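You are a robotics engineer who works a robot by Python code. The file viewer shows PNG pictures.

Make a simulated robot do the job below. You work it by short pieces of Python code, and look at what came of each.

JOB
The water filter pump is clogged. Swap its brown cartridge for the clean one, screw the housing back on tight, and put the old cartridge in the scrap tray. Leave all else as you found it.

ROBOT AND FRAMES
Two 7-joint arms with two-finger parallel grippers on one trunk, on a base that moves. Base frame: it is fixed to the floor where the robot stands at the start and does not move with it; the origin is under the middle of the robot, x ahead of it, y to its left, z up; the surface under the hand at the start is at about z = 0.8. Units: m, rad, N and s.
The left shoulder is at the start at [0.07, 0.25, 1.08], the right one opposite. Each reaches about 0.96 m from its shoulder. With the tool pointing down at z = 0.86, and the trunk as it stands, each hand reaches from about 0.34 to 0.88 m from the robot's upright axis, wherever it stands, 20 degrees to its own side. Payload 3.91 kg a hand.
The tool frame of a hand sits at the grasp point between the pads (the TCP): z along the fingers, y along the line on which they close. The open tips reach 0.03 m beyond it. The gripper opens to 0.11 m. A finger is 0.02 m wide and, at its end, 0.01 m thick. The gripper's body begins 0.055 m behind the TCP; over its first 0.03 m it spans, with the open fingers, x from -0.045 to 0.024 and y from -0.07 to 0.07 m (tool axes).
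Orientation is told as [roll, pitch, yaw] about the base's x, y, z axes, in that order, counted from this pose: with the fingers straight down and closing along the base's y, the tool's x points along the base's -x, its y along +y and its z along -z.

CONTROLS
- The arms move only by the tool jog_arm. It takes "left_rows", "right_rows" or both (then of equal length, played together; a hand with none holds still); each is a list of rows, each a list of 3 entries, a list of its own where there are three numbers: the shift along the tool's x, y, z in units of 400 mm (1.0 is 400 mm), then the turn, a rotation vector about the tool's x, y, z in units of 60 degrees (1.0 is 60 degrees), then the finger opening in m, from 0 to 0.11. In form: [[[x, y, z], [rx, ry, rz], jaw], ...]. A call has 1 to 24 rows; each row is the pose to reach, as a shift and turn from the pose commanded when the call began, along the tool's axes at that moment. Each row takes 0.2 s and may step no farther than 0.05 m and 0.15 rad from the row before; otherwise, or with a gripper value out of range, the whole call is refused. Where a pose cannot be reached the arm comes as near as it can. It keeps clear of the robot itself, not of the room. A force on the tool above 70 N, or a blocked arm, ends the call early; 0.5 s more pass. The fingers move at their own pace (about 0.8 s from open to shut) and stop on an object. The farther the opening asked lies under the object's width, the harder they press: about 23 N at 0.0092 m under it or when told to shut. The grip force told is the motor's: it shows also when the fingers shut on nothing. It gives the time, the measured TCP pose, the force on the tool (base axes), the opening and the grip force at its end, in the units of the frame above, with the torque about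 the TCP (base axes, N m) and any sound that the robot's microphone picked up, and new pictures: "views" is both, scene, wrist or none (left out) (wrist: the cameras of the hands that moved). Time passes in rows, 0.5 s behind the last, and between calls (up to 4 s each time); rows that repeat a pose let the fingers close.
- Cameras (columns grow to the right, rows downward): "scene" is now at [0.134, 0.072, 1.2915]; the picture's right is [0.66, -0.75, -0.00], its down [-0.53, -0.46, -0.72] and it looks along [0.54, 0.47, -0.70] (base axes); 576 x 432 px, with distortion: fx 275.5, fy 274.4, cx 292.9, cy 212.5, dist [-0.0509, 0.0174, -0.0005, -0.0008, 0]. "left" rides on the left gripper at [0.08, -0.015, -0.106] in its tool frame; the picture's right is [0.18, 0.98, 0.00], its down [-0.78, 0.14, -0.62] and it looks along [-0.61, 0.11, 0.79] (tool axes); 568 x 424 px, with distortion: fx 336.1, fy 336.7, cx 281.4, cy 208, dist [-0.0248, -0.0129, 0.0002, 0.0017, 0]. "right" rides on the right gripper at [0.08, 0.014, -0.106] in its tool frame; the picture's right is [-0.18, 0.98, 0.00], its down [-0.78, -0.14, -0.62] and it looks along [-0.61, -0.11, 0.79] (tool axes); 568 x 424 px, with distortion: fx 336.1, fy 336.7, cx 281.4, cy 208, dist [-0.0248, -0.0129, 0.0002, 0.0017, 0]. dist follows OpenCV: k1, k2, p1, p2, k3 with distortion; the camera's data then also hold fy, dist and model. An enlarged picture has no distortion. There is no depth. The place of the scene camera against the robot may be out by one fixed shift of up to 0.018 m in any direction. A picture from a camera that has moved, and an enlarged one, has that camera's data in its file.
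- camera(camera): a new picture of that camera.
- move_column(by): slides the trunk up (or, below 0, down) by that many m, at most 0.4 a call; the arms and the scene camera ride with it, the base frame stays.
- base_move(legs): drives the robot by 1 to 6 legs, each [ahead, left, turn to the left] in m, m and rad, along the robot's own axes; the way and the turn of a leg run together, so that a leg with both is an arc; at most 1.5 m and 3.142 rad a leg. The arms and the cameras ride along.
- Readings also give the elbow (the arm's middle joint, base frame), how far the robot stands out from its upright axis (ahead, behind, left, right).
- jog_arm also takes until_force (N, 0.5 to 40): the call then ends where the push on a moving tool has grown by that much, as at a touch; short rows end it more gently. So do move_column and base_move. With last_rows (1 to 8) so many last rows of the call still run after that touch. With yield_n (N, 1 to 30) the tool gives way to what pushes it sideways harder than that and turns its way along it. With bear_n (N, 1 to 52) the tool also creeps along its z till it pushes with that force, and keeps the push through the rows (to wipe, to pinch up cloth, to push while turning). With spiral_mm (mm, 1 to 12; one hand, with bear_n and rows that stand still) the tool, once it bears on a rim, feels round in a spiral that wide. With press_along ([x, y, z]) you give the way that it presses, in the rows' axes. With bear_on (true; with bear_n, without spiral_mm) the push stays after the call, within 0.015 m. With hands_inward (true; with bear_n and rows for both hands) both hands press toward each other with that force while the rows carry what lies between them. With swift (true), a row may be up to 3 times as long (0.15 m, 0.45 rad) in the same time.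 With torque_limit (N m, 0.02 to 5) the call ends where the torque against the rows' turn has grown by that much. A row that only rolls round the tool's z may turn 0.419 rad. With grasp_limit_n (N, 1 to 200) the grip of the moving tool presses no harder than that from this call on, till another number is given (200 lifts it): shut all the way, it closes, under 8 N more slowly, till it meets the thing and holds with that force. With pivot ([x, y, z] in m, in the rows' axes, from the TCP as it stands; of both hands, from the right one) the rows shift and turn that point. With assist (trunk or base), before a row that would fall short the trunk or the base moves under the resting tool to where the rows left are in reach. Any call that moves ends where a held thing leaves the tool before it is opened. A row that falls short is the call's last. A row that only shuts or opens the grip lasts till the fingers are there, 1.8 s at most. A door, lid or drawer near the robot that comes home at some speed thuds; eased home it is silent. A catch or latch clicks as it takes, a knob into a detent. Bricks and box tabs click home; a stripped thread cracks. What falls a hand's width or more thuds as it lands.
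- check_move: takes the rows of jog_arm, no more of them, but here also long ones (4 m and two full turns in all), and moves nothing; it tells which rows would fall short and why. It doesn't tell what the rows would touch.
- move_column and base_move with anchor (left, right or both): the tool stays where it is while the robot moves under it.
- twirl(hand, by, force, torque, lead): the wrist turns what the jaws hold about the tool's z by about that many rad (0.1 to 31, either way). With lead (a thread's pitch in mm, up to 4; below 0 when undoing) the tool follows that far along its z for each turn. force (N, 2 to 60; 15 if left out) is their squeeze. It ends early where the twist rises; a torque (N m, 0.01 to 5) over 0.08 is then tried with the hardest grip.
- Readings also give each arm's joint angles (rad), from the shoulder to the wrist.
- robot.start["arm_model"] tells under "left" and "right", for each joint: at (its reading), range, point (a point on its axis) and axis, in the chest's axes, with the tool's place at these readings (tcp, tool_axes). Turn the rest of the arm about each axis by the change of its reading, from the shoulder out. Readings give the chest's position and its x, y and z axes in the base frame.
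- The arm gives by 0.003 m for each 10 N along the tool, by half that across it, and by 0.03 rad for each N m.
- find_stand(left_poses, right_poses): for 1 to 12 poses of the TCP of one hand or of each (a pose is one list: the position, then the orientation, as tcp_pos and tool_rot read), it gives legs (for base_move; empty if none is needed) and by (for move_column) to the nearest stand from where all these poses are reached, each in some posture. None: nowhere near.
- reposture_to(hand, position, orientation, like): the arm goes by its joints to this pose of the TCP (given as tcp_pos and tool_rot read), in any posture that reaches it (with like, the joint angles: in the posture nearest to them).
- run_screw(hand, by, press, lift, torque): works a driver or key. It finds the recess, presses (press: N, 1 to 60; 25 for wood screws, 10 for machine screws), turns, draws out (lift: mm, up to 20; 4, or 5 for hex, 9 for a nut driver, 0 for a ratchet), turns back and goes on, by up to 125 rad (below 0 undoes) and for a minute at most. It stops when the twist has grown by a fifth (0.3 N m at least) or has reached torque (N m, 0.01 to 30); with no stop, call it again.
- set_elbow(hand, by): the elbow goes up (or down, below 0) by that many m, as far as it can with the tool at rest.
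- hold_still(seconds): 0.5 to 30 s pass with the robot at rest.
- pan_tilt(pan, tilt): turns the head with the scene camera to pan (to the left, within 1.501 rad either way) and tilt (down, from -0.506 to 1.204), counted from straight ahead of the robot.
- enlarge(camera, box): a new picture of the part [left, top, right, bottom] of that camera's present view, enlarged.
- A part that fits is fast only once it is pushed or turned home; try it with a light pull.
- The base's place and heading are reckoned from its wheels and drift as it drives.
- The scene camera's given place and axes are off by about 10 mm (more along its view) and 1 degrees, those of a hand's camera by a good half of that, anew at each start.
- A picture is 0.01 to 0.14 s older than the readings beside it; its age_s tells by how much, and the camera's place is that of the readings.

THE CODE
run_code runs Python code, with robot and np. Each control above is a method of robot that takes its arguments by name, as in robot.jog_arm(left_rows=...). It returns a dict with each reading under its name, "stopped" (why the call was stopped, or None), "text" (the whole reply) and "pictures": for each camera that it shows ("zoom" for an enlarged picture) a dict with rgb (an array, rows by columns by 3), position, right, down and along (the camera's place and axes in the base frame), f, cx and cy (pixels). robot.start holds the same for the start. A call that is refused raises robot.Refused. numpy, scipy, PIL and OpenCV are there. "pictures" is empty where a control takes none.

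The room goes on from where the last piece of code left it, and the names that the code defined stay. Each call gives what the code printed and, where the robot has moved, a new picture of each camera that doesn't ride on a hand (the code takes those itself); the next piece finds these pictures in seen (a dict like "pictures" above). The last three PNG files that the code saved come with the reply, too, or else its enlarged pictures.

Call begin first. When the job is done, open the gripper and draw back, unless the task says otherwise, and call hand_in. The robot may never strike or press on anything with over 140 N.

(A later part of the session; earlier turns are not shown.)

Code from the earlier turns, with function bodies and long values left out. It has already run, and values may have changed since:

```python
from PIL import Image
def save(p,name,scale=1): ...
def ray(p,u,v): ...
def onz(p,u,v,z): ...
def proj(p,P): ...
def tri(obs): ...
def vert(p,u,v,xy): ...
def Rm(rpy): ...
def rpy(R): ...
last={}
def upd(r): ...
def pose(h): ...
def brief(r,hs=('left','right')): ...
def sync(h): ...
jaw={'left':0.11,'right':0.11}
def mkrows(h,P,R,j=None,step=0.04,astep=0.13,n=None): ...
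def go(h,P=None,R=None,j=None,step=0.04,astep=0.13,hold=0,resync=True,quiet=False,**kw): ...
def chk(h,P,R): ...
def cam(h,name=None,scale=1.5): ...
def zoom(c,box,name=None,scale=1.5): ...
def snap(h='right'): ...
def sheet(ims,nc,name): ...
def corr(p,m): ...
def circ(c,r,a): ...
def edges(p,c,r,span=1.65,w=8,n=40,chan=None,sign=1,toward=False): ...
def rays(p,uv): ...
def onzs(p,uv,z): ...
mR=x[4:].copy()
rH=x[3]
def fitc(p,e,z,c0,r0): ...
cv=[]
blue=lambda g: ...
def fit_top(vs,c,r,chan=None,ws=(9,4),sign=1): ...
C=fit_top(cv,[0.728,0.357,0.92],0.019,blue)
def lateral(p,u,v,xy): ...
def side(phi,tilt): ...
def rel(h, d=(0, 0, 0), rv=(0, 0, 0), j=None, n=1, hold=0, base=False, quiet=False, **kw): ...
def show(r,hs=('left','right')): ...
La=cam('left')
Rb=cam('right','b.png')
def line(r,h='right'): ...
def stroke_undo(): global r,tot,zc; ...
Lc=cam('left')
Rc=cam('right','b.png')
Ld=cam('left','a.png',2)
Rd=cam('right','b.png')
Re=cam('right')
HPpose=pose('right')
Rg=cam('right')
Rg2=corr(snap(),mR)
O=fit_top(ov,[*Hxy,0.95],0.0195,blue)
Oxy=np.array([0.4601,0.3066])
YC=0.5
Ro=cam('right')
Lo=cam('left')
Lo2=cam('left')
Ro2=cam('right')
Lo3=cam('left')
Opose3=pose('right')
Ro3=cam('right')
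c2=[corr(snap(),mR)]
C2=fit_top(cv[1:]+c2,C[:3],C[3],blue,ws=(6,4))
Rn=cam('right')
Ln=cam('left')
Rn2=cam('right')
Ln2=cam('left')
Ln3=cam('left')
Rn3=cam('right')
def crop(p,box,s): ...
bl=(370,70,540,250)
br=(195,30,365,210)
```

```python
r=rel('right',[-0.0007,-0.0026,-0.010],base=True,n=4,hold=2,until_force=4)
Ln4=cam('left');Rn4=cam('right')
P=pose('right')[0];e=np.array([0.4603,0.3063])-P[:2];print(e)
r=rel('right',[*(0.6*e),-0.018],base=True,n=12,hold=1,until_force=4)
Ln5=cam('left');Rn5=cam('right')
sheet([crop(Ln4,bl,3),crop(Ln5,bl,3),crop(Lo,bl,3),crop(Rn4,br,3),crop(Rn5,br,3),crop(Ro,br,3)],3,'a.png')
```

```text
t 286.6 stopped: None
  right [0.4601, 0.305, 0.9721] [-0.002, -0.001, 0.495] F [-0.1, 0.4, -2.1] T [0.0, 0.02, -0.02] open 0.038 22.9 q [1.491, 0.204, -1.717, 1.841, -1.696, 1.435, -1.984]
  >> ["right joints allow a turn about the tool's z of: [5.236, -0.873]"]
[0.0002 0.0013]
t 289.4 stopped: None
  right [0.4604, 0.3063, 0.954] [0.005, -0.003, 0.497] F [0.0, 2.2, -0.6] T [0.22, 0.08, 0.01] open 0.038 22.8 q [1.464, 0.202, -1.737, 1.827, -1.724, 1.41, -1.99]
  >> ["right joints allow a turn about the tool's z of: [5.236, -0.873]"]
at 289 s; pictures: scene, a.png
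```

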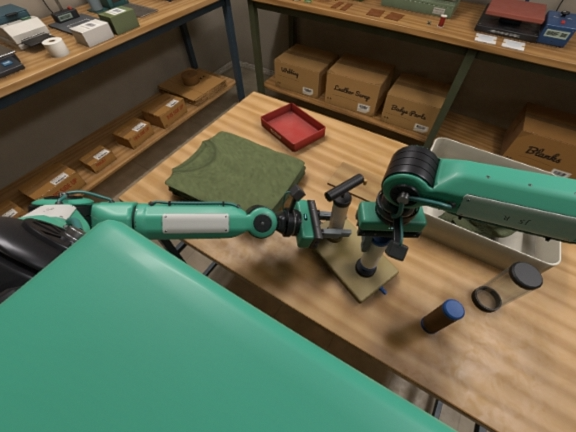

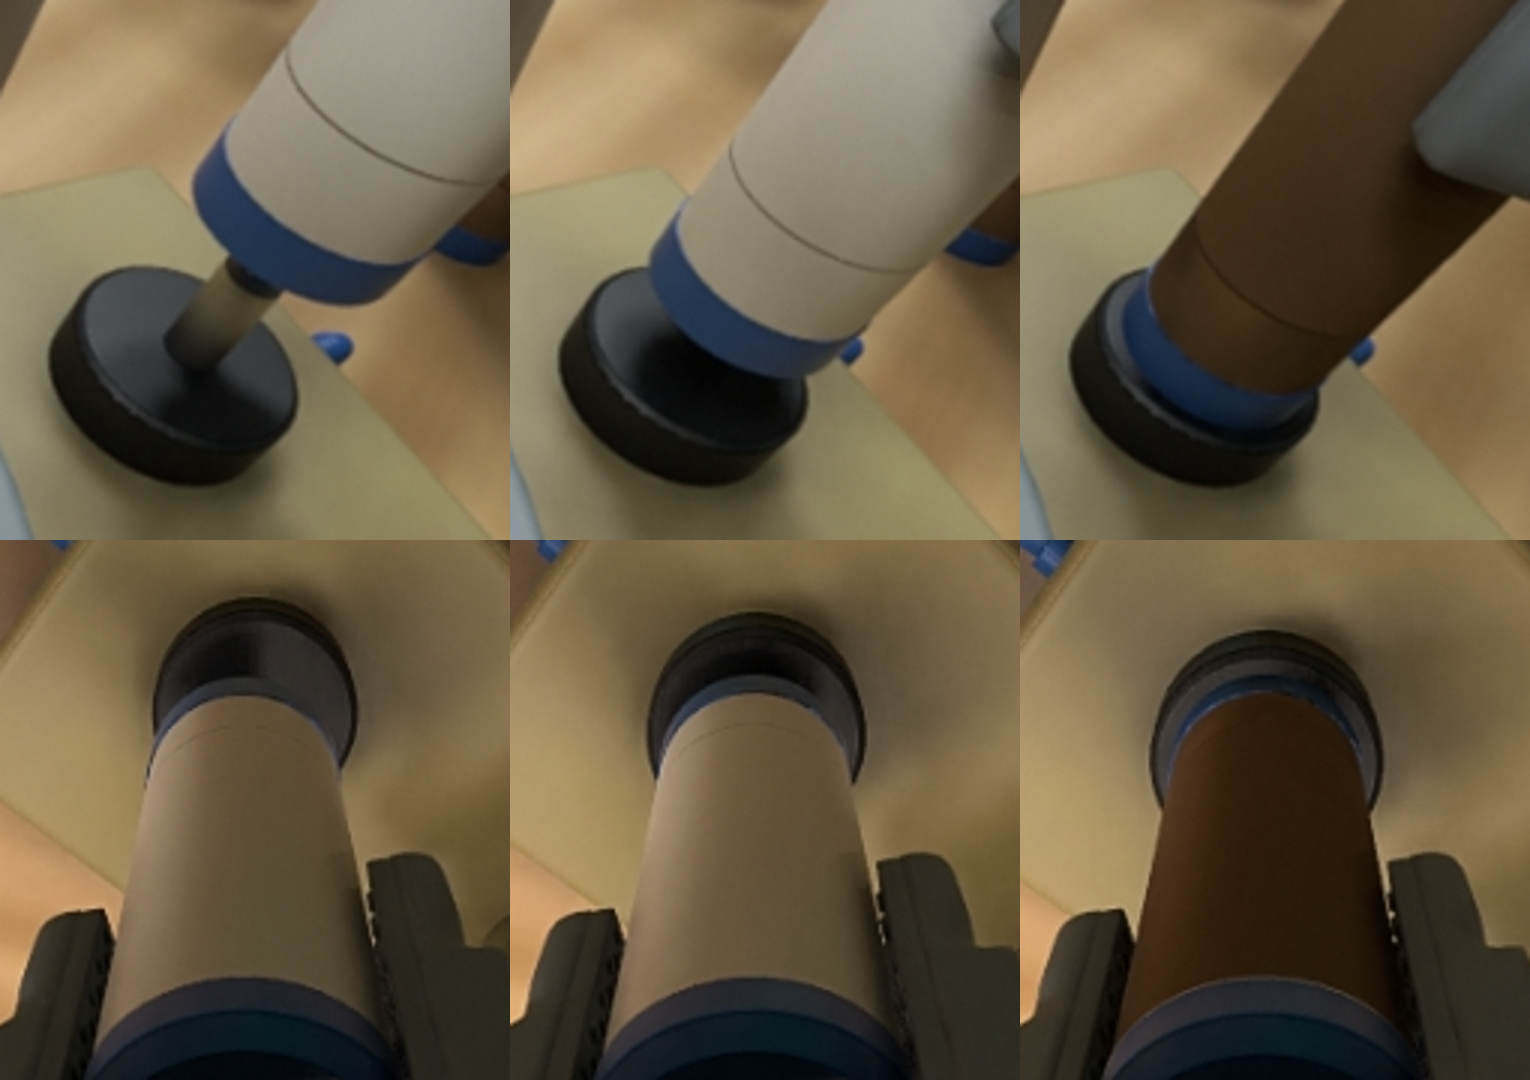

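```python
r=rel('right',[0,0.0005,-0.024],base=True,n=16,hold=1,until_force=7)
r=rel('right',[0,0,-0.002],base=True,n=2,hold=3)
Ln6=cam('left');Rn6=cam('right')
sheet([crop(Ln6,bl,3),crop(Lo,bl,3),crop(Rn6,br,3),crop(Ro,br,3)],2,'a.png')
```

```text
t 292.7 stopped: stopped in row 14 (right hand): the force on the tool changed by as much as was asked; the commanded pose now lies on the row's line, as far along as the tool got
  right [0.4599, 0.3066, 0.938] [0.002, 0.001, 0.496] F [-1.8, 1.9, -0.3] T [0.08, 0.08, -0.01] open 0.0382 22.5 q [1.443, 0.197, -1.756, 1.813, -1.747, 1.396, -1.993]
  >> ["right joints allow a turn about the tool's z of: [5.236, -0.873]", "stopped in row 14 (right hand): the force on the tool changed by as much as was asked; the commanded pose now lies on the row's line, as far along as the tool got"]
t 293.7 stopped: None
  right [0.4598, 0.3067, 0.938] [0.002, -0.001, 0.496] F [-0.4, 1.8, 4.3] T [0.03, 0.06, 0.01] open 0.0382 22.6 q [1.443, 0.197, -1.756, 1.813, -1.749, 1.396, -1.991]
  >> ["right joints allow a turn about the tool's z of: [5.236, -0.873]"]
at 294 s; pictures: scene, a.png
```

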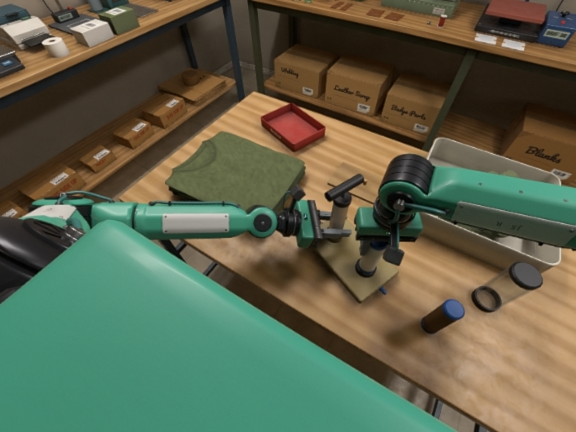

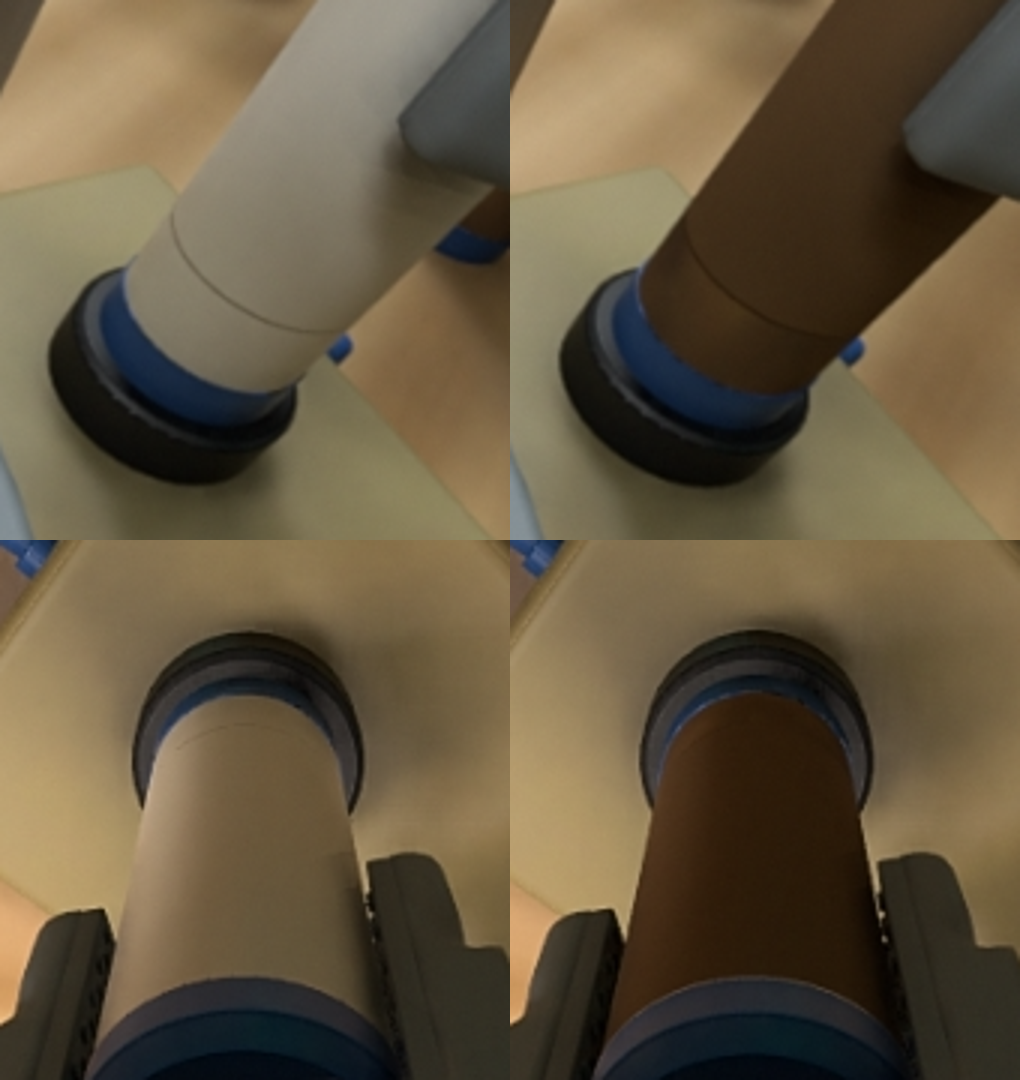

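```python
r=rel('right',[0,0,0.0015],base=True,hold=1,quiet=True)
r=rel('right',j=0.046,hold=3,quiet=True)
r=rel('right',j=0.065,hold=2,quiet=True)
r=rel('right',[0,0,0.13],base=True,n=8,hold=2)
Nv=corr(snap(),mR);Ln7=cam('left')
e=edges(Nv,O[:3],O[3],chan=blue);print('new top',fitc(Nv,e,O[2],O[:2],O[3]))
jaw['right']=0.08
hv2=[]
for yaw in (0.3,-2.4,-1.2):
    r=go('right',[0.5396,0.030,1.06],Rm([0,0,yaw]),hold=2,quiet=True);hv2.append(corr(snap(),mR))
H3=fit_top(hv2+[Rg2],[0.5396,0.030,0.946],rH)
sheet([Nv['rgb'],Ln7['rgb'],hv2[0]['rgb'],hv2[2]['rgb']],2,'a.png')
print(HPpose)
```

```text
t 298.7 stopped: None
  right [0.4607, 0.3063, 1.0661] [0.002, 0.003, 0.5] F [0.1, -0.7, -0.5] T [0.0, -0.01, -0.02] open 0.0648 0.0 q [1.613, 0.213, -1.59, 1.862, -1.536, 1.548, -1.991]
  >> ["right joints allow a turn about the tool's z of: [5.585, -0.873]"]
new top [0.4603 0.3067 0.0197]
fit [0.5397 0.0294 0.945  0.0283] [38, 40, 40, 40]
    [0.5394 0.0293 0.0282]
    [0.5399 0.0296 0.0286]
    [0.5404 0.0286 0.0283]
    [0.5394 0.0303 0.0285]
(array([0.5396, 0.0301, 0.9337]), array([[-0.3623,  0.932 , -0.0016],
       [ 0.932 ,  0.3624,  0.0069],
       [ 0.007 ,  0.001 , -1.    ]]))
at 308 s; pictures: scene, a.png
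```

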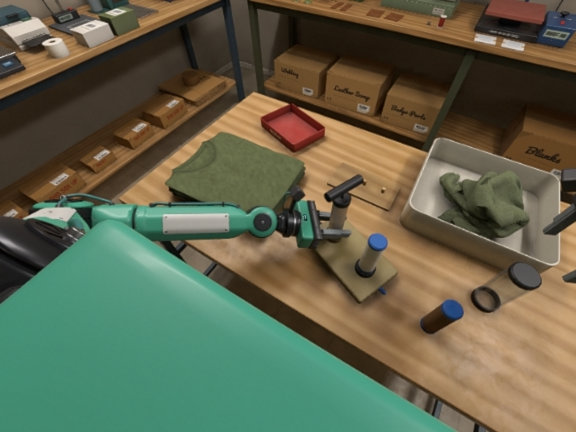

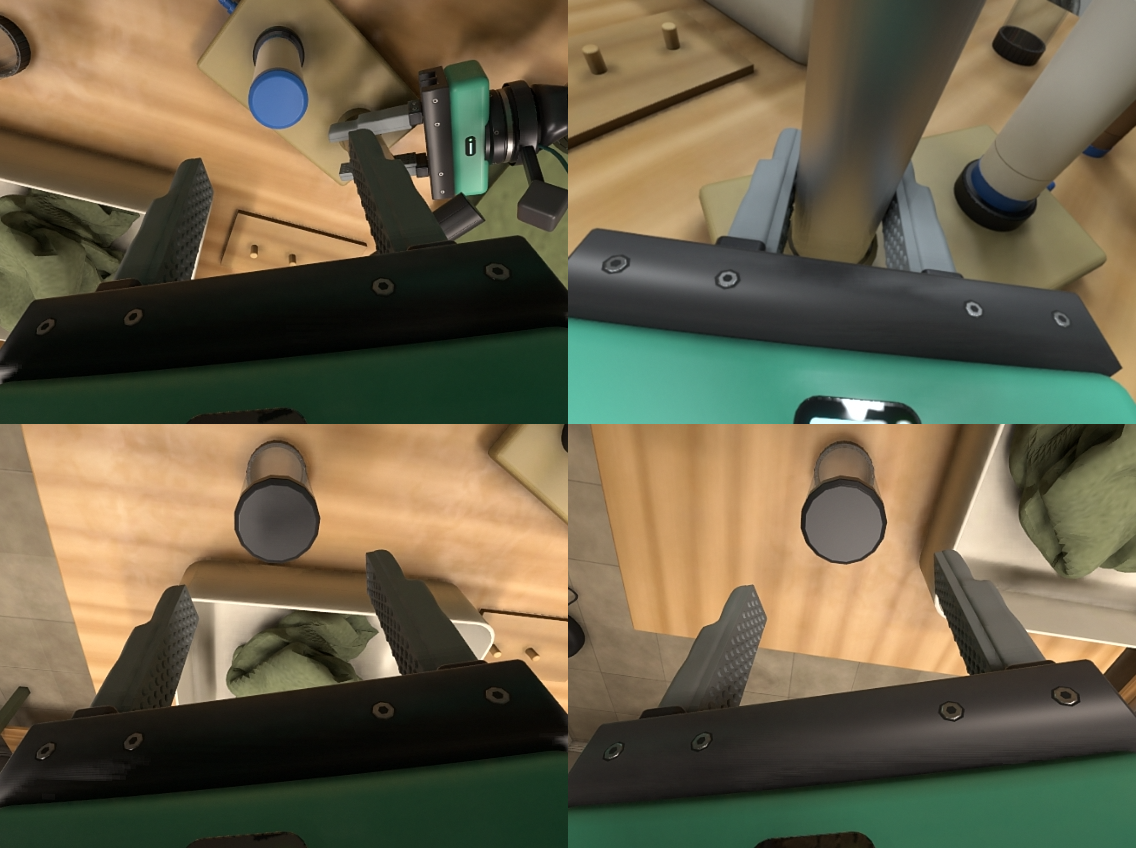

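```python
YH=-1.2+np.pi/2
r=go('right',[H3[0],H3[1],0.99],Rm([0,0,YH]),hold=2)
r=go('right',[H3[0],H3[1],0.9335],Rm([0,0,YH]),hold=2,until_force=5)
r=rel('right',j=0.068,hold=2)
Rh=cam('right');sheet([Rg['rgb'],Rh['rgb']],2,'a.png')
def intool(p,tool,zt,r0,c0=(0,0),**kw):
    pass
q=corr(Rh,mR);P=pose('right')[0]
```

```text
t 311.1 stopped: None
  right [0.5392, 0.0283, 0.9904] [0.004, -0.002, 0.375] F [0.3, -0.9, 0.8] T [0.03, -0.01, 0.03] open 0.0797 0.1 q [1.517, 0.852, -1.689, 1.937, -1.662, 1.428, -2.423]
  >> ["right joints allow a turn about the tool's z of: [5.411, -0.524]"]
t 314.1 stopped: None
  right [0.5391, 0.0288, 0.9341] [0.002, -0.002, 0.368] F [1.1, 1.2, -0.7] T [-0.01, -0.01, 0.03] open 0.0797 0.1 q [1.429, 0.831, -1.726, 1.897, -1.751, 1.353, -2.414]
  >> ["right joints allow a turn about the tool's z of: [5.411, -0.524]"]
t 315.0 stopped: None
  right [0.5395, 0.0289, 0.9343] [0.002, -0.001, 0.368] F [-0.1, -1.0, 0.4] T [0.0, -0.01, 0.0] open 0.0677 0.0 q [1.429, 0.829, -1.726, 1.895, -1.749, 1.354, -2.416]
  >> ["right joints allow a turn about the tool's z of: [5.411, -0.524]"]
at 315 s; pictures: scene, a.png
```

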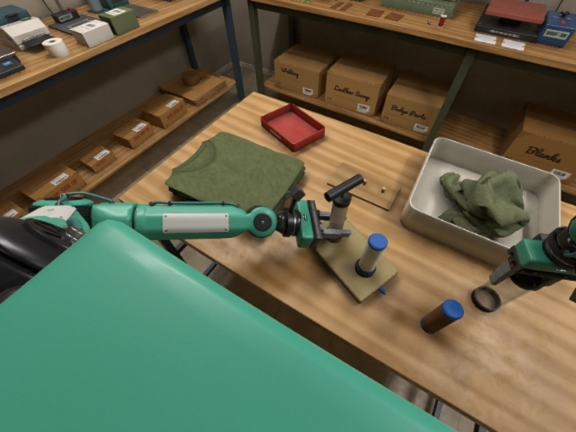

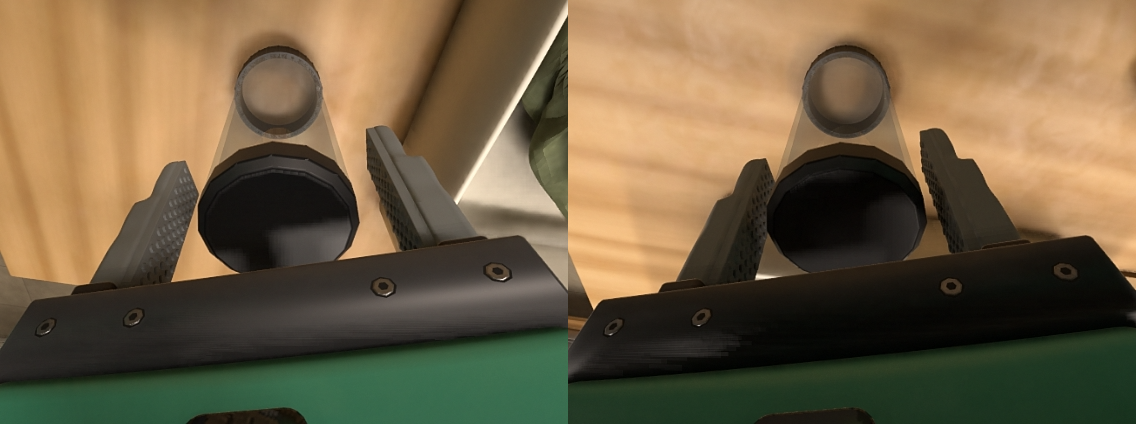

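```python
r=rel('right',j=0.0,hold=4)
Rh1=cam('right')
r=rel('right',[0,0,0.02],base=True,n=4,until_force=8)
r=go('right',[H3[0],H3[1],1.125],Rm([0,0,YH]),step=0.025,quiet=True)
r=go('right',[0.4602,0.3066,1.125],Rm([0,0,YH]),step=0.02,hold=2)
r=go('right',[0.4602,0.3066,1.108],Rm([0,0,YH]),step=0.01,hold=2,until_force=4)
Rh2=cam('right')
sheet([Re['rgb'],Rh2['rgb']],2,'a.png')
zoom('scene',[330,170,430,290],'b.png',1.5);
```

```text
t 316.4 stopped: None
  right [0.5388, 0.0289, 0.9344] [-0.003, 0.001, 0.366] F [-1.2, 0.4, 2.8] T [-0.15, 0.13, -0.05] open 0.0559 23.0 q [1.429, 0.829, -1.726, 1.895, -1.751, 1.356, -2.412]
  >> ["right joints allow a turn about the tool's z of: [5.411, -0.524]"]
t 317.7 stopped: None
  right [0.5402, 0.0278, 0.9536] [0.003, -0.004, 0.367] F [-1.3, 0.3, -0.9] T [0.05, -0.01, -0.01] open 0.0559 22.8 q [1.456, 0.84, -1.707, 1.913, -1.724, 1.382, -2.414]
  >> ["right joints allow a turn about the tool's z of: [5.411, -0.524]"]
t 323.9 stopped: None
  right [0.4594, 0.3065, 1.1242] [-0.004, 0.001, 0.375] F [-0.9, 0.5, -1.7] T [-0.01, -0.04, 0.0] open 0.0559 22.8 q [1.726, 0.211, -1.557, 1.852, -1.415, 1.574, -1.874]
  >> ["right joints allow a turn about the tool's z of: [5.585, -1.047]"]
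t 325.1 stopped: None
  right [0.4597, 0.3055, 1.1098] [-0.004, 0.001, 0.375] F [0.6, -0.1, -1.1] T [0.05, 0.0, 0.01] open 0.0559 22.6 q [1.705, 0.211, -1.576, 1.857, -1.443, 1.557, -1.871]
  >> ["right joints allow a turn about the tool's z of: [5.585, -1.047]"]
at 325 s; pictures: scene, a.png, b.png
```

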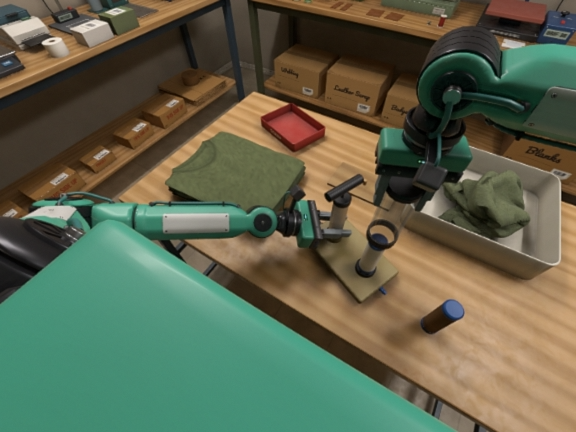

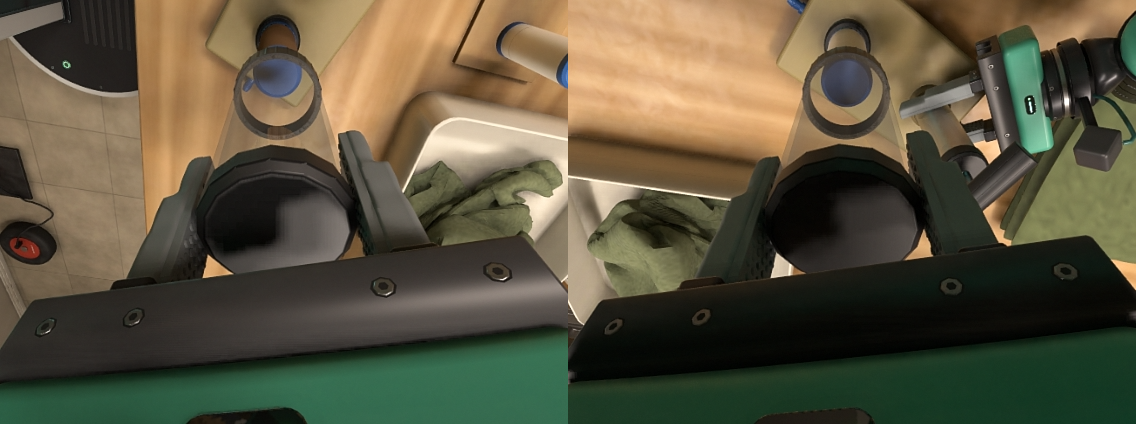

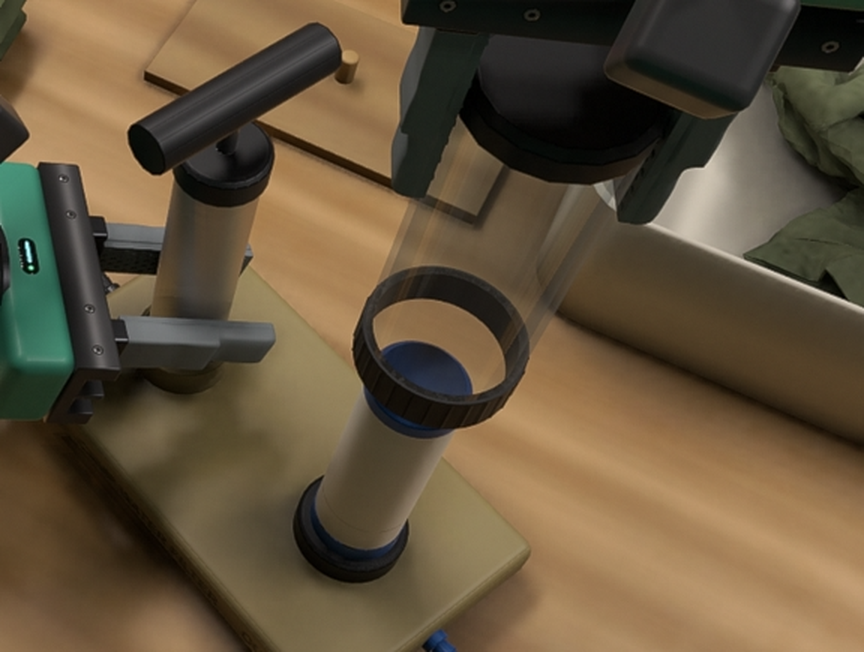

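```python
r=go('right',[0.4602,0.3066,1.06],Rm([0,0,YH]),step=0.005,hold=1,until_force=3)
if not r['stopped']:
    r=go('right',[0.4602,0.3068,0.9928],Rm([0,0,YH]),step=0.005,hold=2,until_force=3)
Lh3=cam('left');Rh3=cam('right')
sheet([crop(Ld,bl,3),crop(Lh3,bl,3),crop(Rd,br,3),crop(Rh3,br,3)],2,'a.png')
```

```text
t 327.7 stopped: None
  right [0.4606, 0.3086, 1.0578] [0.004, -0.001, 0.367] F [0.7, 0.3, -1.5] T [0.05, 0.01, 0.0] open 0.0559 22.8 q [1.641, 0.208, -1.646, 1.862, -1.525, 1.487, -1.857]
  >> ["right joints allow a turn about the tool's z of: [4.887, -1.047]"]
t 331.1 stopped: None
  right [0.4604, 0.3054, 0.9925] [0.004, -0.001, 0.367] F [0.6, -0.8, -1.8] T [0.02, -0.01, 0.01] open 0.0559 22.7 q [1.552, 0.206, -1.726, 1.854, -1.639, 1.417, -1.854]
  >> ["right joints allow a turn about the tool's z of: [4.887, -1.047]"]
at 331 s; pictures: scene, a.png
```

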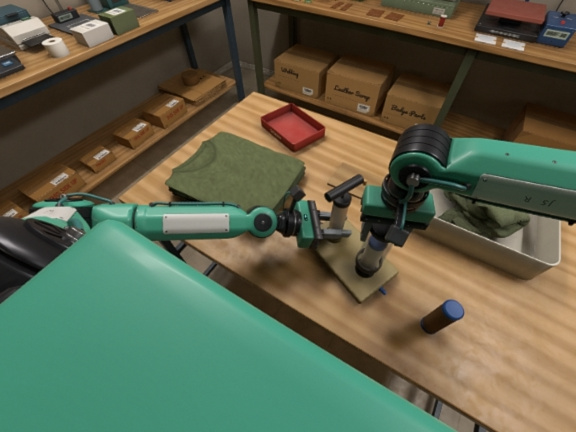

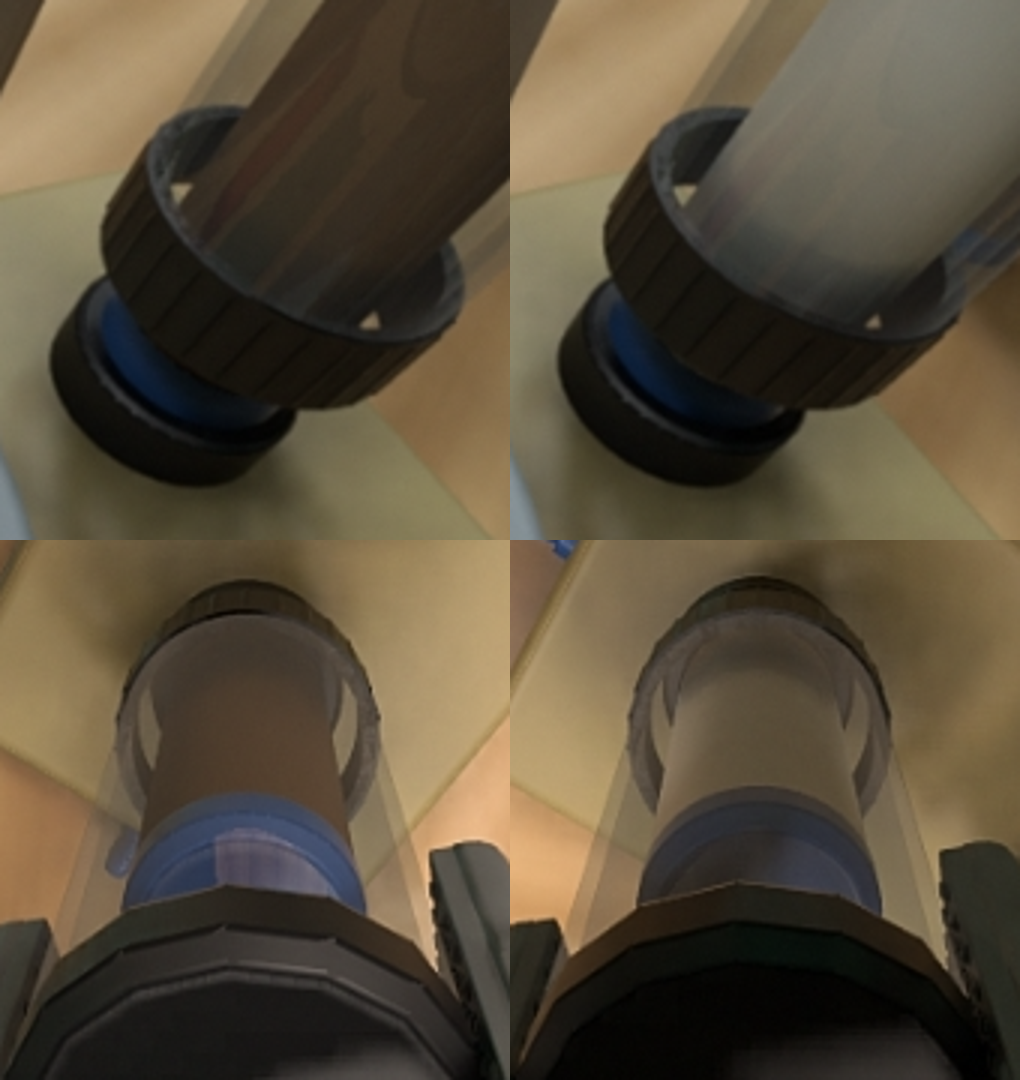

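```python
r=rel('right',[-0.0012,0.0006,-0.012],base=True,n=6,hold=1,until_force=3)
Lh4=cam('left');Rh4=cam('right')
r=rel('right',[0,0,-0.016],base=True,n=16,hold=1,until_force=4)
Lh5=cam('left');Rh5=cam('right')
sheet([crop(Lh4,bl,3),crop(Lh5,bl,3),crop(Lc,bl,3),crop(Rh4,br,3),crop(Rh5,br,3),crop(Rc,br,3)],3,'a.png')
```

```text
t 332.6 stopped: None
  right [0.4594, 0.3069, 0.9809] [0.004, -0.001, 0.367] F [0.4, -0.1, -1.5] T [-0.02, -0.02, 0.01] open 0.0559 22.4 q [1.534, 0.199, -1.74, 1.848, -1.66, 1.403, -1.848]
  >> ["right joints allow a turn about the tool's z of: [4.887, -1.047]"]
t 336.0 stopped: stopped in row 14 (right hand): the force on the tool changed by as much as was asked; the commanded pose now lies on the row's line, as far along as the tool got
  right [0.459, 0.3066, 0.969] [-0.001, -0.003, 0.367] F [0.5, 0.0, 1.0] T [-0.16, -0.08, -0.03] open 0.0561 22.7 q [1.52, 0.195, -1.756, 1.841, -1.679, 1.395, -1.847]
  >> ["right joints allow a turn about the tool's z of: [5.061, -1.047]", "stopped in row 14 (right hand): the force on the tool changed by as much as was asked; the commanded pose now lies on the row's line, as far along as the tool got"]
at 336 s; pictures: scene, a.png
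```

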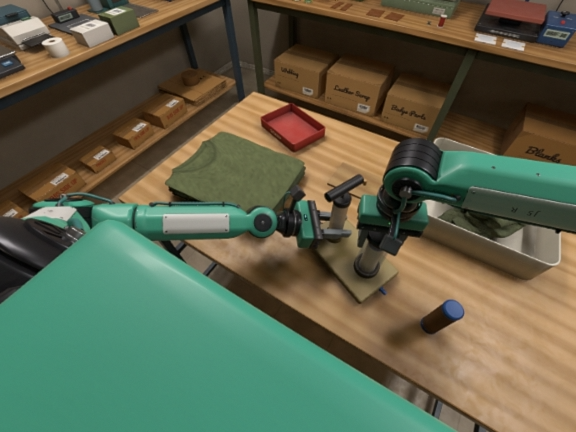

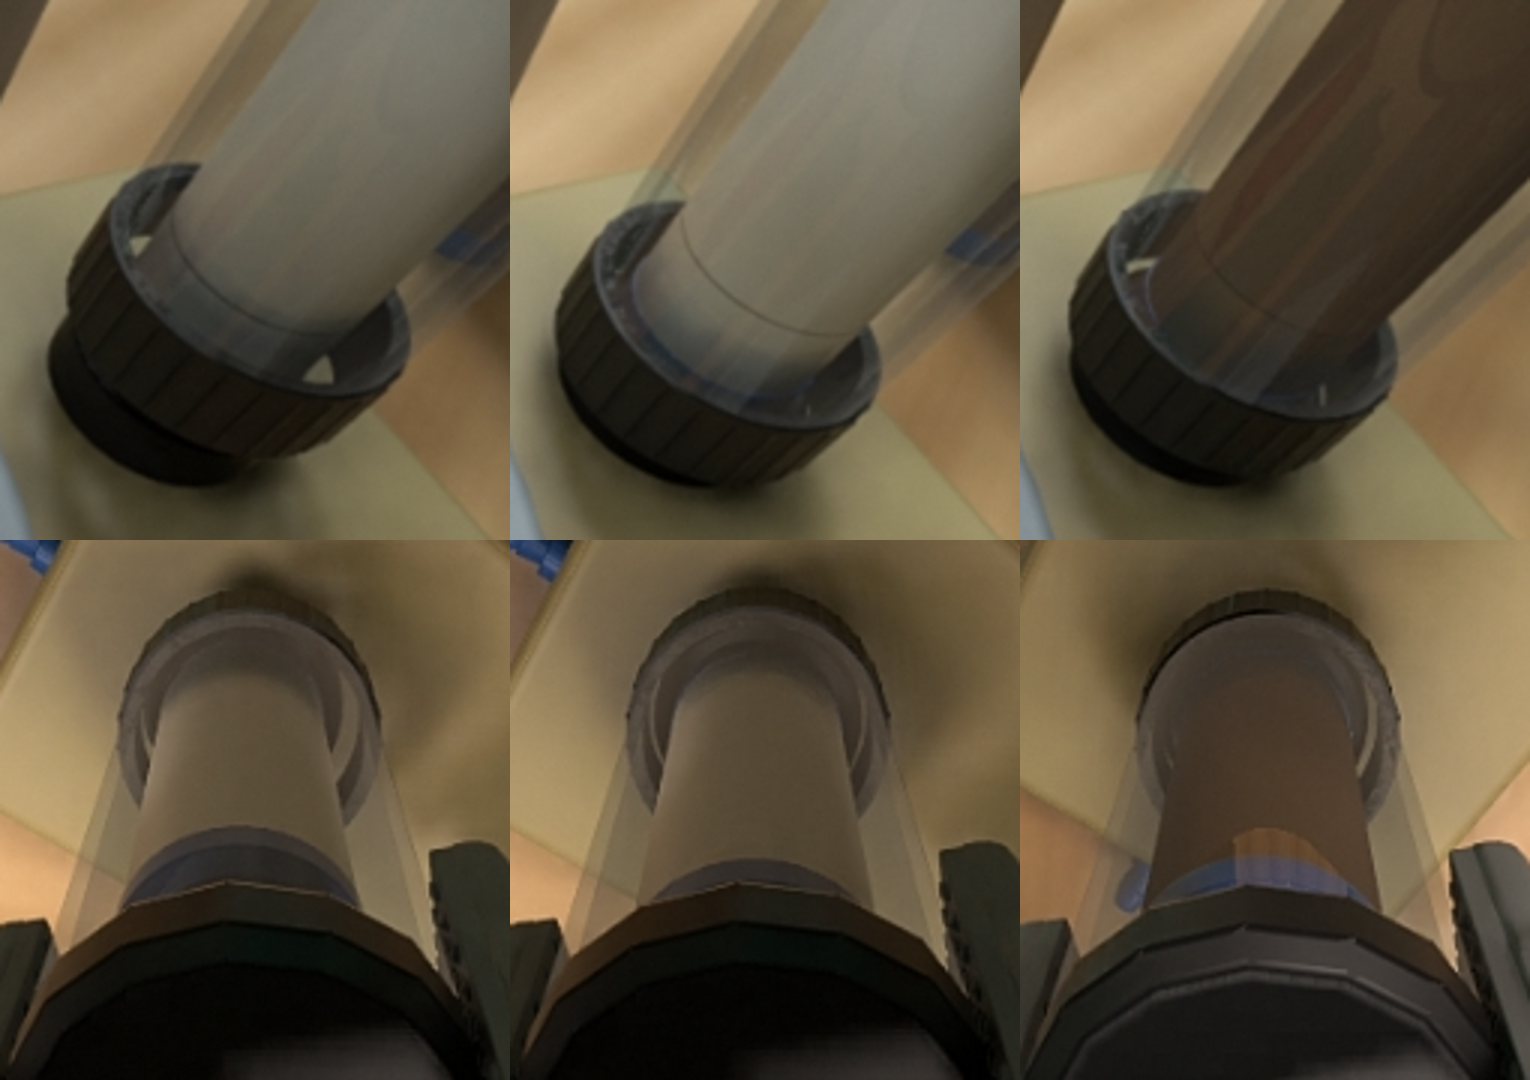

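```python
tot=0;zc=0
def stroke_do(n,target=3.0,tmax=0.2,step=0.4):
    global tot,zc,r
    fz=last['right_contact_force'][2]
    for i in range(n):
        dz=step*0.003/(2*np.pi)+np.clip((target-fz)*0.00015,-0.0005,0.0005)
        r=rel('right',[0,0,dz],[0,0,step],n=3,hold=3,quiet=True);tot+=step;zc-=dz
        fz=r['right_contact_force'][2];line(r)
        if r['stopped'] or np.linalg.norm(r['right_contact_force'])>15 or abs(r['right_torque'][2])>tmax: return False
    return True
r=rel('right',[0.0005,0,-0.0005],base=True,hold=2,quiet=True);line(r)
ok=stroke_do(10)
Lh6=cam('left');Rh6=cam('right')
sheet([crop(Lh5,bl,3),crop(Lh6,bl,3),crop(Rh5,br,3),crop(Rh6,br,3)],2,'a.png')
```

```text
tot   0.00 zc   0.0 [0.459, 0.3067, 0.969] [-0.001, -0.003, 0.367] F [-1.8, -1.8, 0.3] T [-0.17, -0.14, -0.01] op 0.0561 q7 -1.848 LF [3.4, 2.2, -0.1] None []
tot   0.40 zc  -0.6 [0.459, 0.3069, 0.9688] [0.0, -0.002, -0.026] F [-3.1, 0.3, 2.8] T [-0.25, -0.18, 0.01] op 0.0561 q7 -1.459 LF [3.2, 3.3, 0.8] None []
tot   0.80 zc  -0.8 [0.459, 0.3071, 0.9686] [0.0, -0.001, -0.43] F [0.5, 2.0, 0.8] T [-0.25, -0.16, 0.0] op 0.0561 q7 -1.056 LF [3.0, 1.2, 0.8] None []
tot   1.20 zc  -1.3 [0.4586, 0.3068, 0.9692] [0.0, -0.001, -0.825] F [1.7, 4.5, -0.2] T [-0.28, -0.22, 0.03] op 0.0561 q7 -0.663 LF [3.2, 0.5, 1.1] None []
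tot   1.60 zc  -2.0 [0.4589, 0.3069, 0.969] [0.001, -0.002, -1.224] F [-0.1, 2.6, 2.7] T [-0.23, -0.17, 0.01] op 0.0561 q7 -0.267 LF [2.8, 1.6, -0.3] None []
tot   2.00 zc  -2.2 [0.4591, 0.3069, 0.9688] [0.0, -0.001, -1.634] F [0.2, 3.6, 2.1] T [-0.25, -0.15, 0.06] op 0.0561 q7 0.136 LF [3.7, 1.2, 0.4] None []
tot   2.40 zc  -2.6 [0.4602, 0.3066, 0.9683] [0.0, -0.003, -2.031] F [1.7, 2.2, 2.0] T [0.01, -0.05, 0.05] op 0.0561 q7 0.531 LF [2.9, 1.6, 1.1] None []
tot   2.80 zc  -2.9 [0.4604, 0.3065, 0.9681] [0.002, -0.003, -2.43] F [2.4, 0.2, 2.3] T [0.07, -0.03, 0.06] op 0.0561 q7 0.925 LF [4.1, 3.0, 0.3] None []
tot   3.20 zc  -3.2 [0.4605, 0.3062, 0.9679] [-0.002, 0.0, -2.83] F [3.5, 4.5, 1.3] T [0.01, -0.05, 0.04] op 0.0561 q7 1.321 LF [2.3, -0.4, 0.9] None []
tot   3.60 zc  -3.7 [0.4595, 0.3067, 0.9664] [0.001, -0.002, 3.056] F [1.5, -0.3, 5.4] T [0.04, 0.02, 0.05] op 0.0561 q7 1.712 LF [3.3, 2.9, 0.4] None []
tot   4.00 zc  -3.5 [0.4594, 0.3065, 0.9663] [0.0, -0.002, 2.657] F [1.5, 0.4, 3.0] T [0.03, -0.01, 0.02] op 0.0561 q7 2.105 LF [3.5, 1.5, 0.4] None []
at 350 s; pictures: scene, a.png
```

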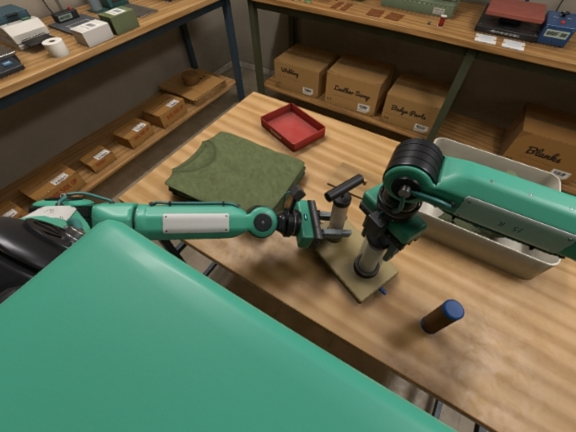

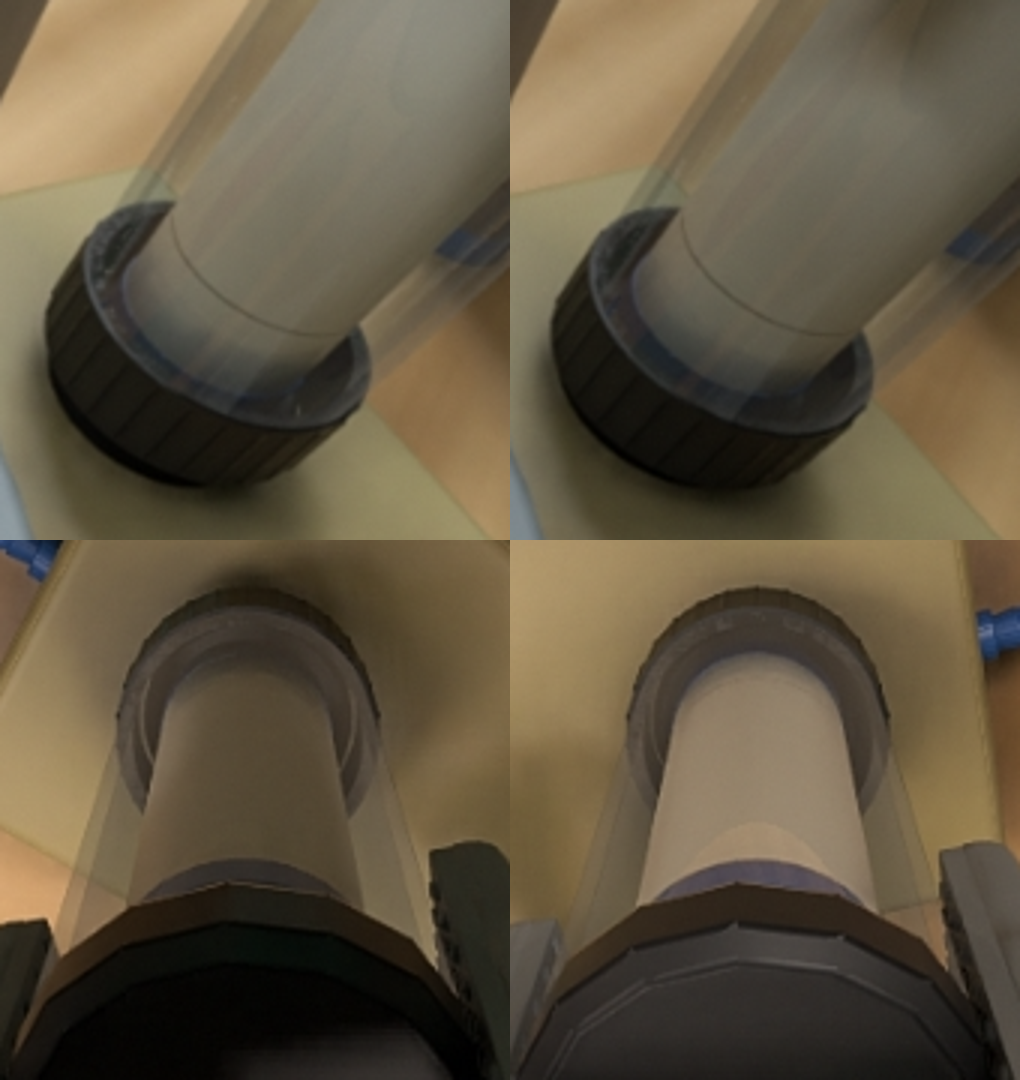

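```python
def regrip(back):
    global r,zc
    r=rel('right',[0,0,-0.001],hold=1,quiet=True);zc+=0.001
    r=rel('right',j=0.07,hold=3,quiet=True);line(r)
    r=rel('right',rv=[0,0,-back],n=14,hold=2,quiet=True);line(r)
    r=rel('right',j=0.0,hold=4,quiet=True);line(r)
for k,(back,n) in enumerate([(4.4,11),(4.4,11),(4.4,9)]):
    regrip(back)
    ok=stroke_do(n,target=2.0,tmax=0.15)
    if not ok: break
Lh7=cam('left');Rh7=cam('right')
sheet([crop(Lh7,bl,3),crop(La,bl,3),crop(Rh7,br,3),crop(Rb,br,3)],2,'a.png')
```

```text
tot   4.00 zc  -2.5 [0.4581, 0.3063, 0.9674] [0.0, -0.002, 2.657] F [0.1, -0.4, -0.6] T [-0.03, 0.01, -0.03] op 0.0697 q7 2.105 LF [2.7, 3.0, 0.7] None []
tot   4.00 zc  -2.5 [0.4583, 0.306, 0.9669] [-0.002, 0.004, 0.773] F [0.0, -0.9, 0.0] T [0.0, -0.01, -0.01] op 0.0697 q7 -2.258 LF [2.3, 1.1, -0.4] None []
tot   4.00 zc  -2.5 [0.4578, 0.3062, 0.9671] [0.003, 0.0, 0.774] F [1.5, 0.2, -0.9] T [0.01, -0.05, 0.02] op 0.0561 q7 -2.257 LF [2.7, 1.8, -0.4] None []
tot   4.40 zc  -3.1 [0.4577, 0.3063, 0.9669] [0.004, 0.0, 0.375] F [-2.4, 1.2, 1.9] T [0.02, -0.08, 0.03] op 0.0561 q7 -1.861 LF [3.6, 3.0, -0.2] None []
tot   4.80 zc  -3.3 [0.4585, 0.3071, 0.9664] [0.003, 0.0, -0.027] F [-0.7, 2.1, 2.4] T [0.0, -0.03, 0.04] op 0.0561 q7 -1.459 LF [3.6, 1.2, 0.8] None []
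tot   5.20 zc  -3.4 [0.4585, 0.3073, 0.9662] [0.001, 0.0, -0.428] F [1.6, -0.1, 2.3] T [0.04, -0.03, 0.01] op 0.0561 q7 -1.058 LF [2.3, 1.3, 0.2] None []
tot   5.60 zc  -3.6 [0.4586, 0.3075, 0.966] [0.005, -0.001, -0.826] F [1.4, 2.5, 2.5] T [-0.02, -0.04, 0.01] op 0.0561 q7 -0.663 LF [2.3, 2.2, 0.0] None []
tot   6.00 zc  -3.7 [0.459, 0.3067, 0.9668] [0.003, 0.0, -1.229] F [0.5, 3.0, 2.7] T [0.05, -0.01, 0.09] op 0.0561 q7 -0.264 LF [3.1, 1.6, -0.8] None []
tot   6.40 zc  -3.8 [0.4592, 0.3068, 0.9666] [0.002, 0.0, -1.625] F [2.1, 0.2, 3.6] T [0.05, -0.02, 0.06] op 0.0561 q7 0.134 LF [3.6, 2.9, 0.5] None []
tot   6.80 zc  -3.7 [0.4594, 0.3067, 0.9664] [0.001, 0.001, -2.027] F [1.6, 1.5, 3.4] T [-0.19, -0.11, 0.06] op 0.0561 q7 0.529 LF [2.5, 1.7, 0.3] None []
tot   7.20 zc  -3.7 [0.459, 0.3059, 0.9654] [0.002, 0.0, -2.429] F [1.1, 1.7, 0.0] T [-0.23, -0.19, 0.02] op 0.0561 q7 0.927 LF [1.8, 0.6, 0.3] None []
tot   7.60 zc  -4.2 [0.4591, 0.3056, 0.9652] [0.005, 0.0, -2.828] F [-0.8, 3.3, 2.7] T [-0.22, -0.19, 0.06] op 0.0561 q7 1.321 LF [3.5, 0.6, 0.3] None []
tot   8.00 zc  -4.3 [0.4592, 0.3055, 0.965] [0.004, -0.001, 3.059] F [1.0, 0.7, -0.3] T [-0.24, -0.15, 0.01] op 0.0561 q7 1.712 LF [3.8, 2.6, -0.5] None []
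tot   8.40 zc  -4.8 [0.4593, 0.3063, 0.9659] [0.003, 0.0, 2.653] F [1.8, 0.8, 0.1] T [0.08, -0.05, -0.03] op 0.0561 q7 2.112 LF [2.7, 2.3, 0.2] None []
tot   8.40 zc  -3.8 [0.4576, 0.3065, 0.9656] [0.005, 0.0, 2.653] F [0.2, 0.5, 0.4] T [0.0, -0.01, 0.0] op 0.0703 q7 2.114 LF [3.7, 1.6, 1.2] None []
tot   8.40 zc  -3.8 [0.459, 0.307, 0.9649] [0.003, 0.001, 0.773] F [0.5, -0.1, 0.3] T [0.04, -0.03, -0.01] op 0.0703 q7 -2.258 LF [4.4, 2.4, 0.2] None []
tot   8.40 zc  -3.8 [0.459, 0.3067, 0.9649] [0.002, -0.001, 0.771] F [2.0, -0.5, 1.1] T [0.03, -0.01, 0.0] op 0.0562 q7 -2.253 LF [3.1, 2.9, 1.0] None []
tot   8.80 zc  -4.2 [0.459, 0.3067, 0.9647] [0.002, 0.0, 0.374] F [2.3, -0.2, -0.5] T [0.07, -0.09, 0.05] op 0.0562 q7 -1.857 LF [2.7, 3.8, 1.8] None []
tot   9.20 zc  -4.7 [0.459, 0.3066, 0.9645] [0.005, 0.0, -0.029] F [1.3, 1.8, 1.3] T [0.07, -0.01, 0.02] op 0.0562 q7 -1.457 LF [4.0, 2.4, 0.2] None []
tot   9.60 zc  -5.0 [0.4583, 0.3062, 0.9647] [0.002, -0.001, -0.427] F [2.3, 0.0, -0.1] T [0.01, -0.03, 0.02] op 0.0562 q7 -1.058 LF [3.0, 3.6, -0.5] None []
tot  10.00 zc  -5.5 [0.4582, 0.3062, 0.9645] [0.002, 0.0, -0.829] F [1.8, -1.2, 2.4] T [0.01, -0.05, 0.06] op 0.0562 q7 -0.66 LF [3.4, 3.4, 0.8] None []
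tot  10.40 zc  -5.7 [0.4582, 0.3062, 0.9643] [0.003, 0.0, -1.228] F [1.7, 0.1, 3.0] T [0.05, -0.04, 0.04] op 0.0562 q7 -0.262 LF [4.8, 2.5, 0.9] None []
tot  10.80 zc  -5.7 [0.4582, 0.3062, 0.9642] [0.004, 0.0, -1.629] F [1.3, 0.3, 3.8] T [0.02, -0.02, 0.03] op 0.0562 q7 0.136 LF [2.7, 2.7, 0.0] None []
tot  11.20 zc  -5.6 [0.4592, 0.3067, 0.9651] [0.003, 0.001, -2.03] F [1.7, -0.9, 0.6] T [0.02, -0.05, 0.01] op 0.0562 q7 0.532 LF [3.8, 2.2, 0.1] None []
tot  11.60 zc  -6.0 [0.4592, 0.3066, 0.9649] [0.001, 0.0, -2.423] F [-2.4, 2.3, 0.2] T [-0.27, -0.17, 0.02] op 0.0562 q7 0.922 LF [3.6, 2.7, 0.4] None []
tot  12.00 zc  -6.5 [0.4592, 0.3067, 0.9647] [0.0, 0.0, -2.833] F [1.8, 1.6, 0.4] T [-0.19, -0.21, -0.03] op 0.0562 q7 1.325 LF [4.6, 2.9, 1.8] None []
tot  12.40 zc  -6.9 [0.4599, 0.3072, 0.9634] [0.001, -0.001, 3.055] F [1.8, -0.4, 2.8] T [0.0, -0.04, -0.02] op 0.0562 q7 1.717 LF [4.1, 2.1, -0.1] None []
tot  12.80 zc  -7.0 [0.46, 0.3072, 0.9632] [0.002, 0.0, 2.651] F [-1.3, -2.8, 6.1] T [0.04, -0.04, 0.02] op 0.0562 q7 2.112 LF [4.2, 5.1, 0.3] None []
tot  12.80 zc  -6.0 [0.4604, 0.3069, 0.9633] [0.002, 0.0, 2.651] F [0.7, 0.3, -0.2] T [0.01, -0.01, 0.02] op 0.0701 q7 2.112 LF [2.2, 2.6, 1.5] None []
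tot  12.80 zc  -6.0 [0.458, 0.3054, 0.9625] [0.006, 0.003, 0.773] F [0.3, -0.1, 1.0] T [0.0, -0.04, 0.02] op 0.0701 q7 -2.258 LF [3.3, 2.9, 0.6] None []
tot  12.80 zc  -6.0 [0.4594, 0.3062, 0.9634] [0.006, 0.003, 0.771] F [2.2, -0.5, -0.4] T [-0.05, 0.0, 0.02] op 0.0565 q7 -2.257 LF [1.9, 1.4, 1.2] None []
tot  13.20 zc  -6.5 [0.4594, 0.3062, 0.9632] [0.004, 0.0, 0.376] F [0.8, 3.5, 3.3] T [0.0, -0.01, 0.05] op 0.0565 q7 -1.862 LF [4.2, 1.4, 0.3] None []
tot  13.60 zc  -6.5 [0.4594, 0.3063, 0.963] [0.005, 0.004, -0.03] F [0.7, 3.5, -1.0] T [0.02, -0.04, 0.04] op 0.0565 q7 -1.457 LF [2.7, 1.1, 0.9] None []
tot  14.00 zc  -7.2 [0.4583, 0.3052, 0.9637] [0.005, 0.003, -0.429] F [0.4, 3.5, 3.2] T [-0.01, -0.04, 0.01] op 0.0565 q7 -1.061 LF [3.6, 1.2, 0.3] None []
tot  14.40 zc  -7.2 [0.4584, 0.3052, 0.9635] [0.003, 0.005, -0.826] F [0.5, 2.4, 2.6] T [0.02, -0.07, 0.06] op 0.0565 q7 -0.663 LF [2.2, 2.4, 0.5] None []
tot  14.80 zc  -7.3 [0.4585, 0.3053, 0.9633] [0.005, 0.004, -1.232] F [1.1, 3.6, -0.5] T [0.02, -0.07, 0.06] op 0.0565 q7 -0.26 LF [2.0, -0.3, 1.1] None []
tot  15.20 zc  -7.9 [0.4586, 0.3067, 0.9636] [0.006, 0.002, -1.634] F [2.1, -0.7, 5.4] T [0.02, 0.0, 0.04] op 0.0565 q7 0.14 LF [2.9, 3.0, 0.4] None []
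tot  15.60 zc  -7.5 [0.4587, 0.3066, 0.9634] [0.003, 0.003, -2.031] F [1.6, 1.3, 3.2] T [-0.22, -0.17, -0.01] op 0.0565 q7 0.532 LF [3.3, 1.3, 1.0] None []
tot  16.00 zc  -7.6 [0.4588, 0.3066, 0.9633] [0.003, 0.002, -2.427] F [2.6, 1.9, 2.4] T [-0.24, -0.2, 0.03] op 0.0565 q7 0.925 LF [2.5, 1.2, -0.1] None []
tot  16.40 zc  -7.7 [0.4588, 0.3065, 0.9631] [0.003, 0.003, -2.832] F [2.0, 0.9, 1.9] T [-0.18, -0.18, 0.06] op 0.0565 q7 1.328 LF [2.8, 1.9, 1.1] None []
at 409 s; pictures: scene, a.png
```

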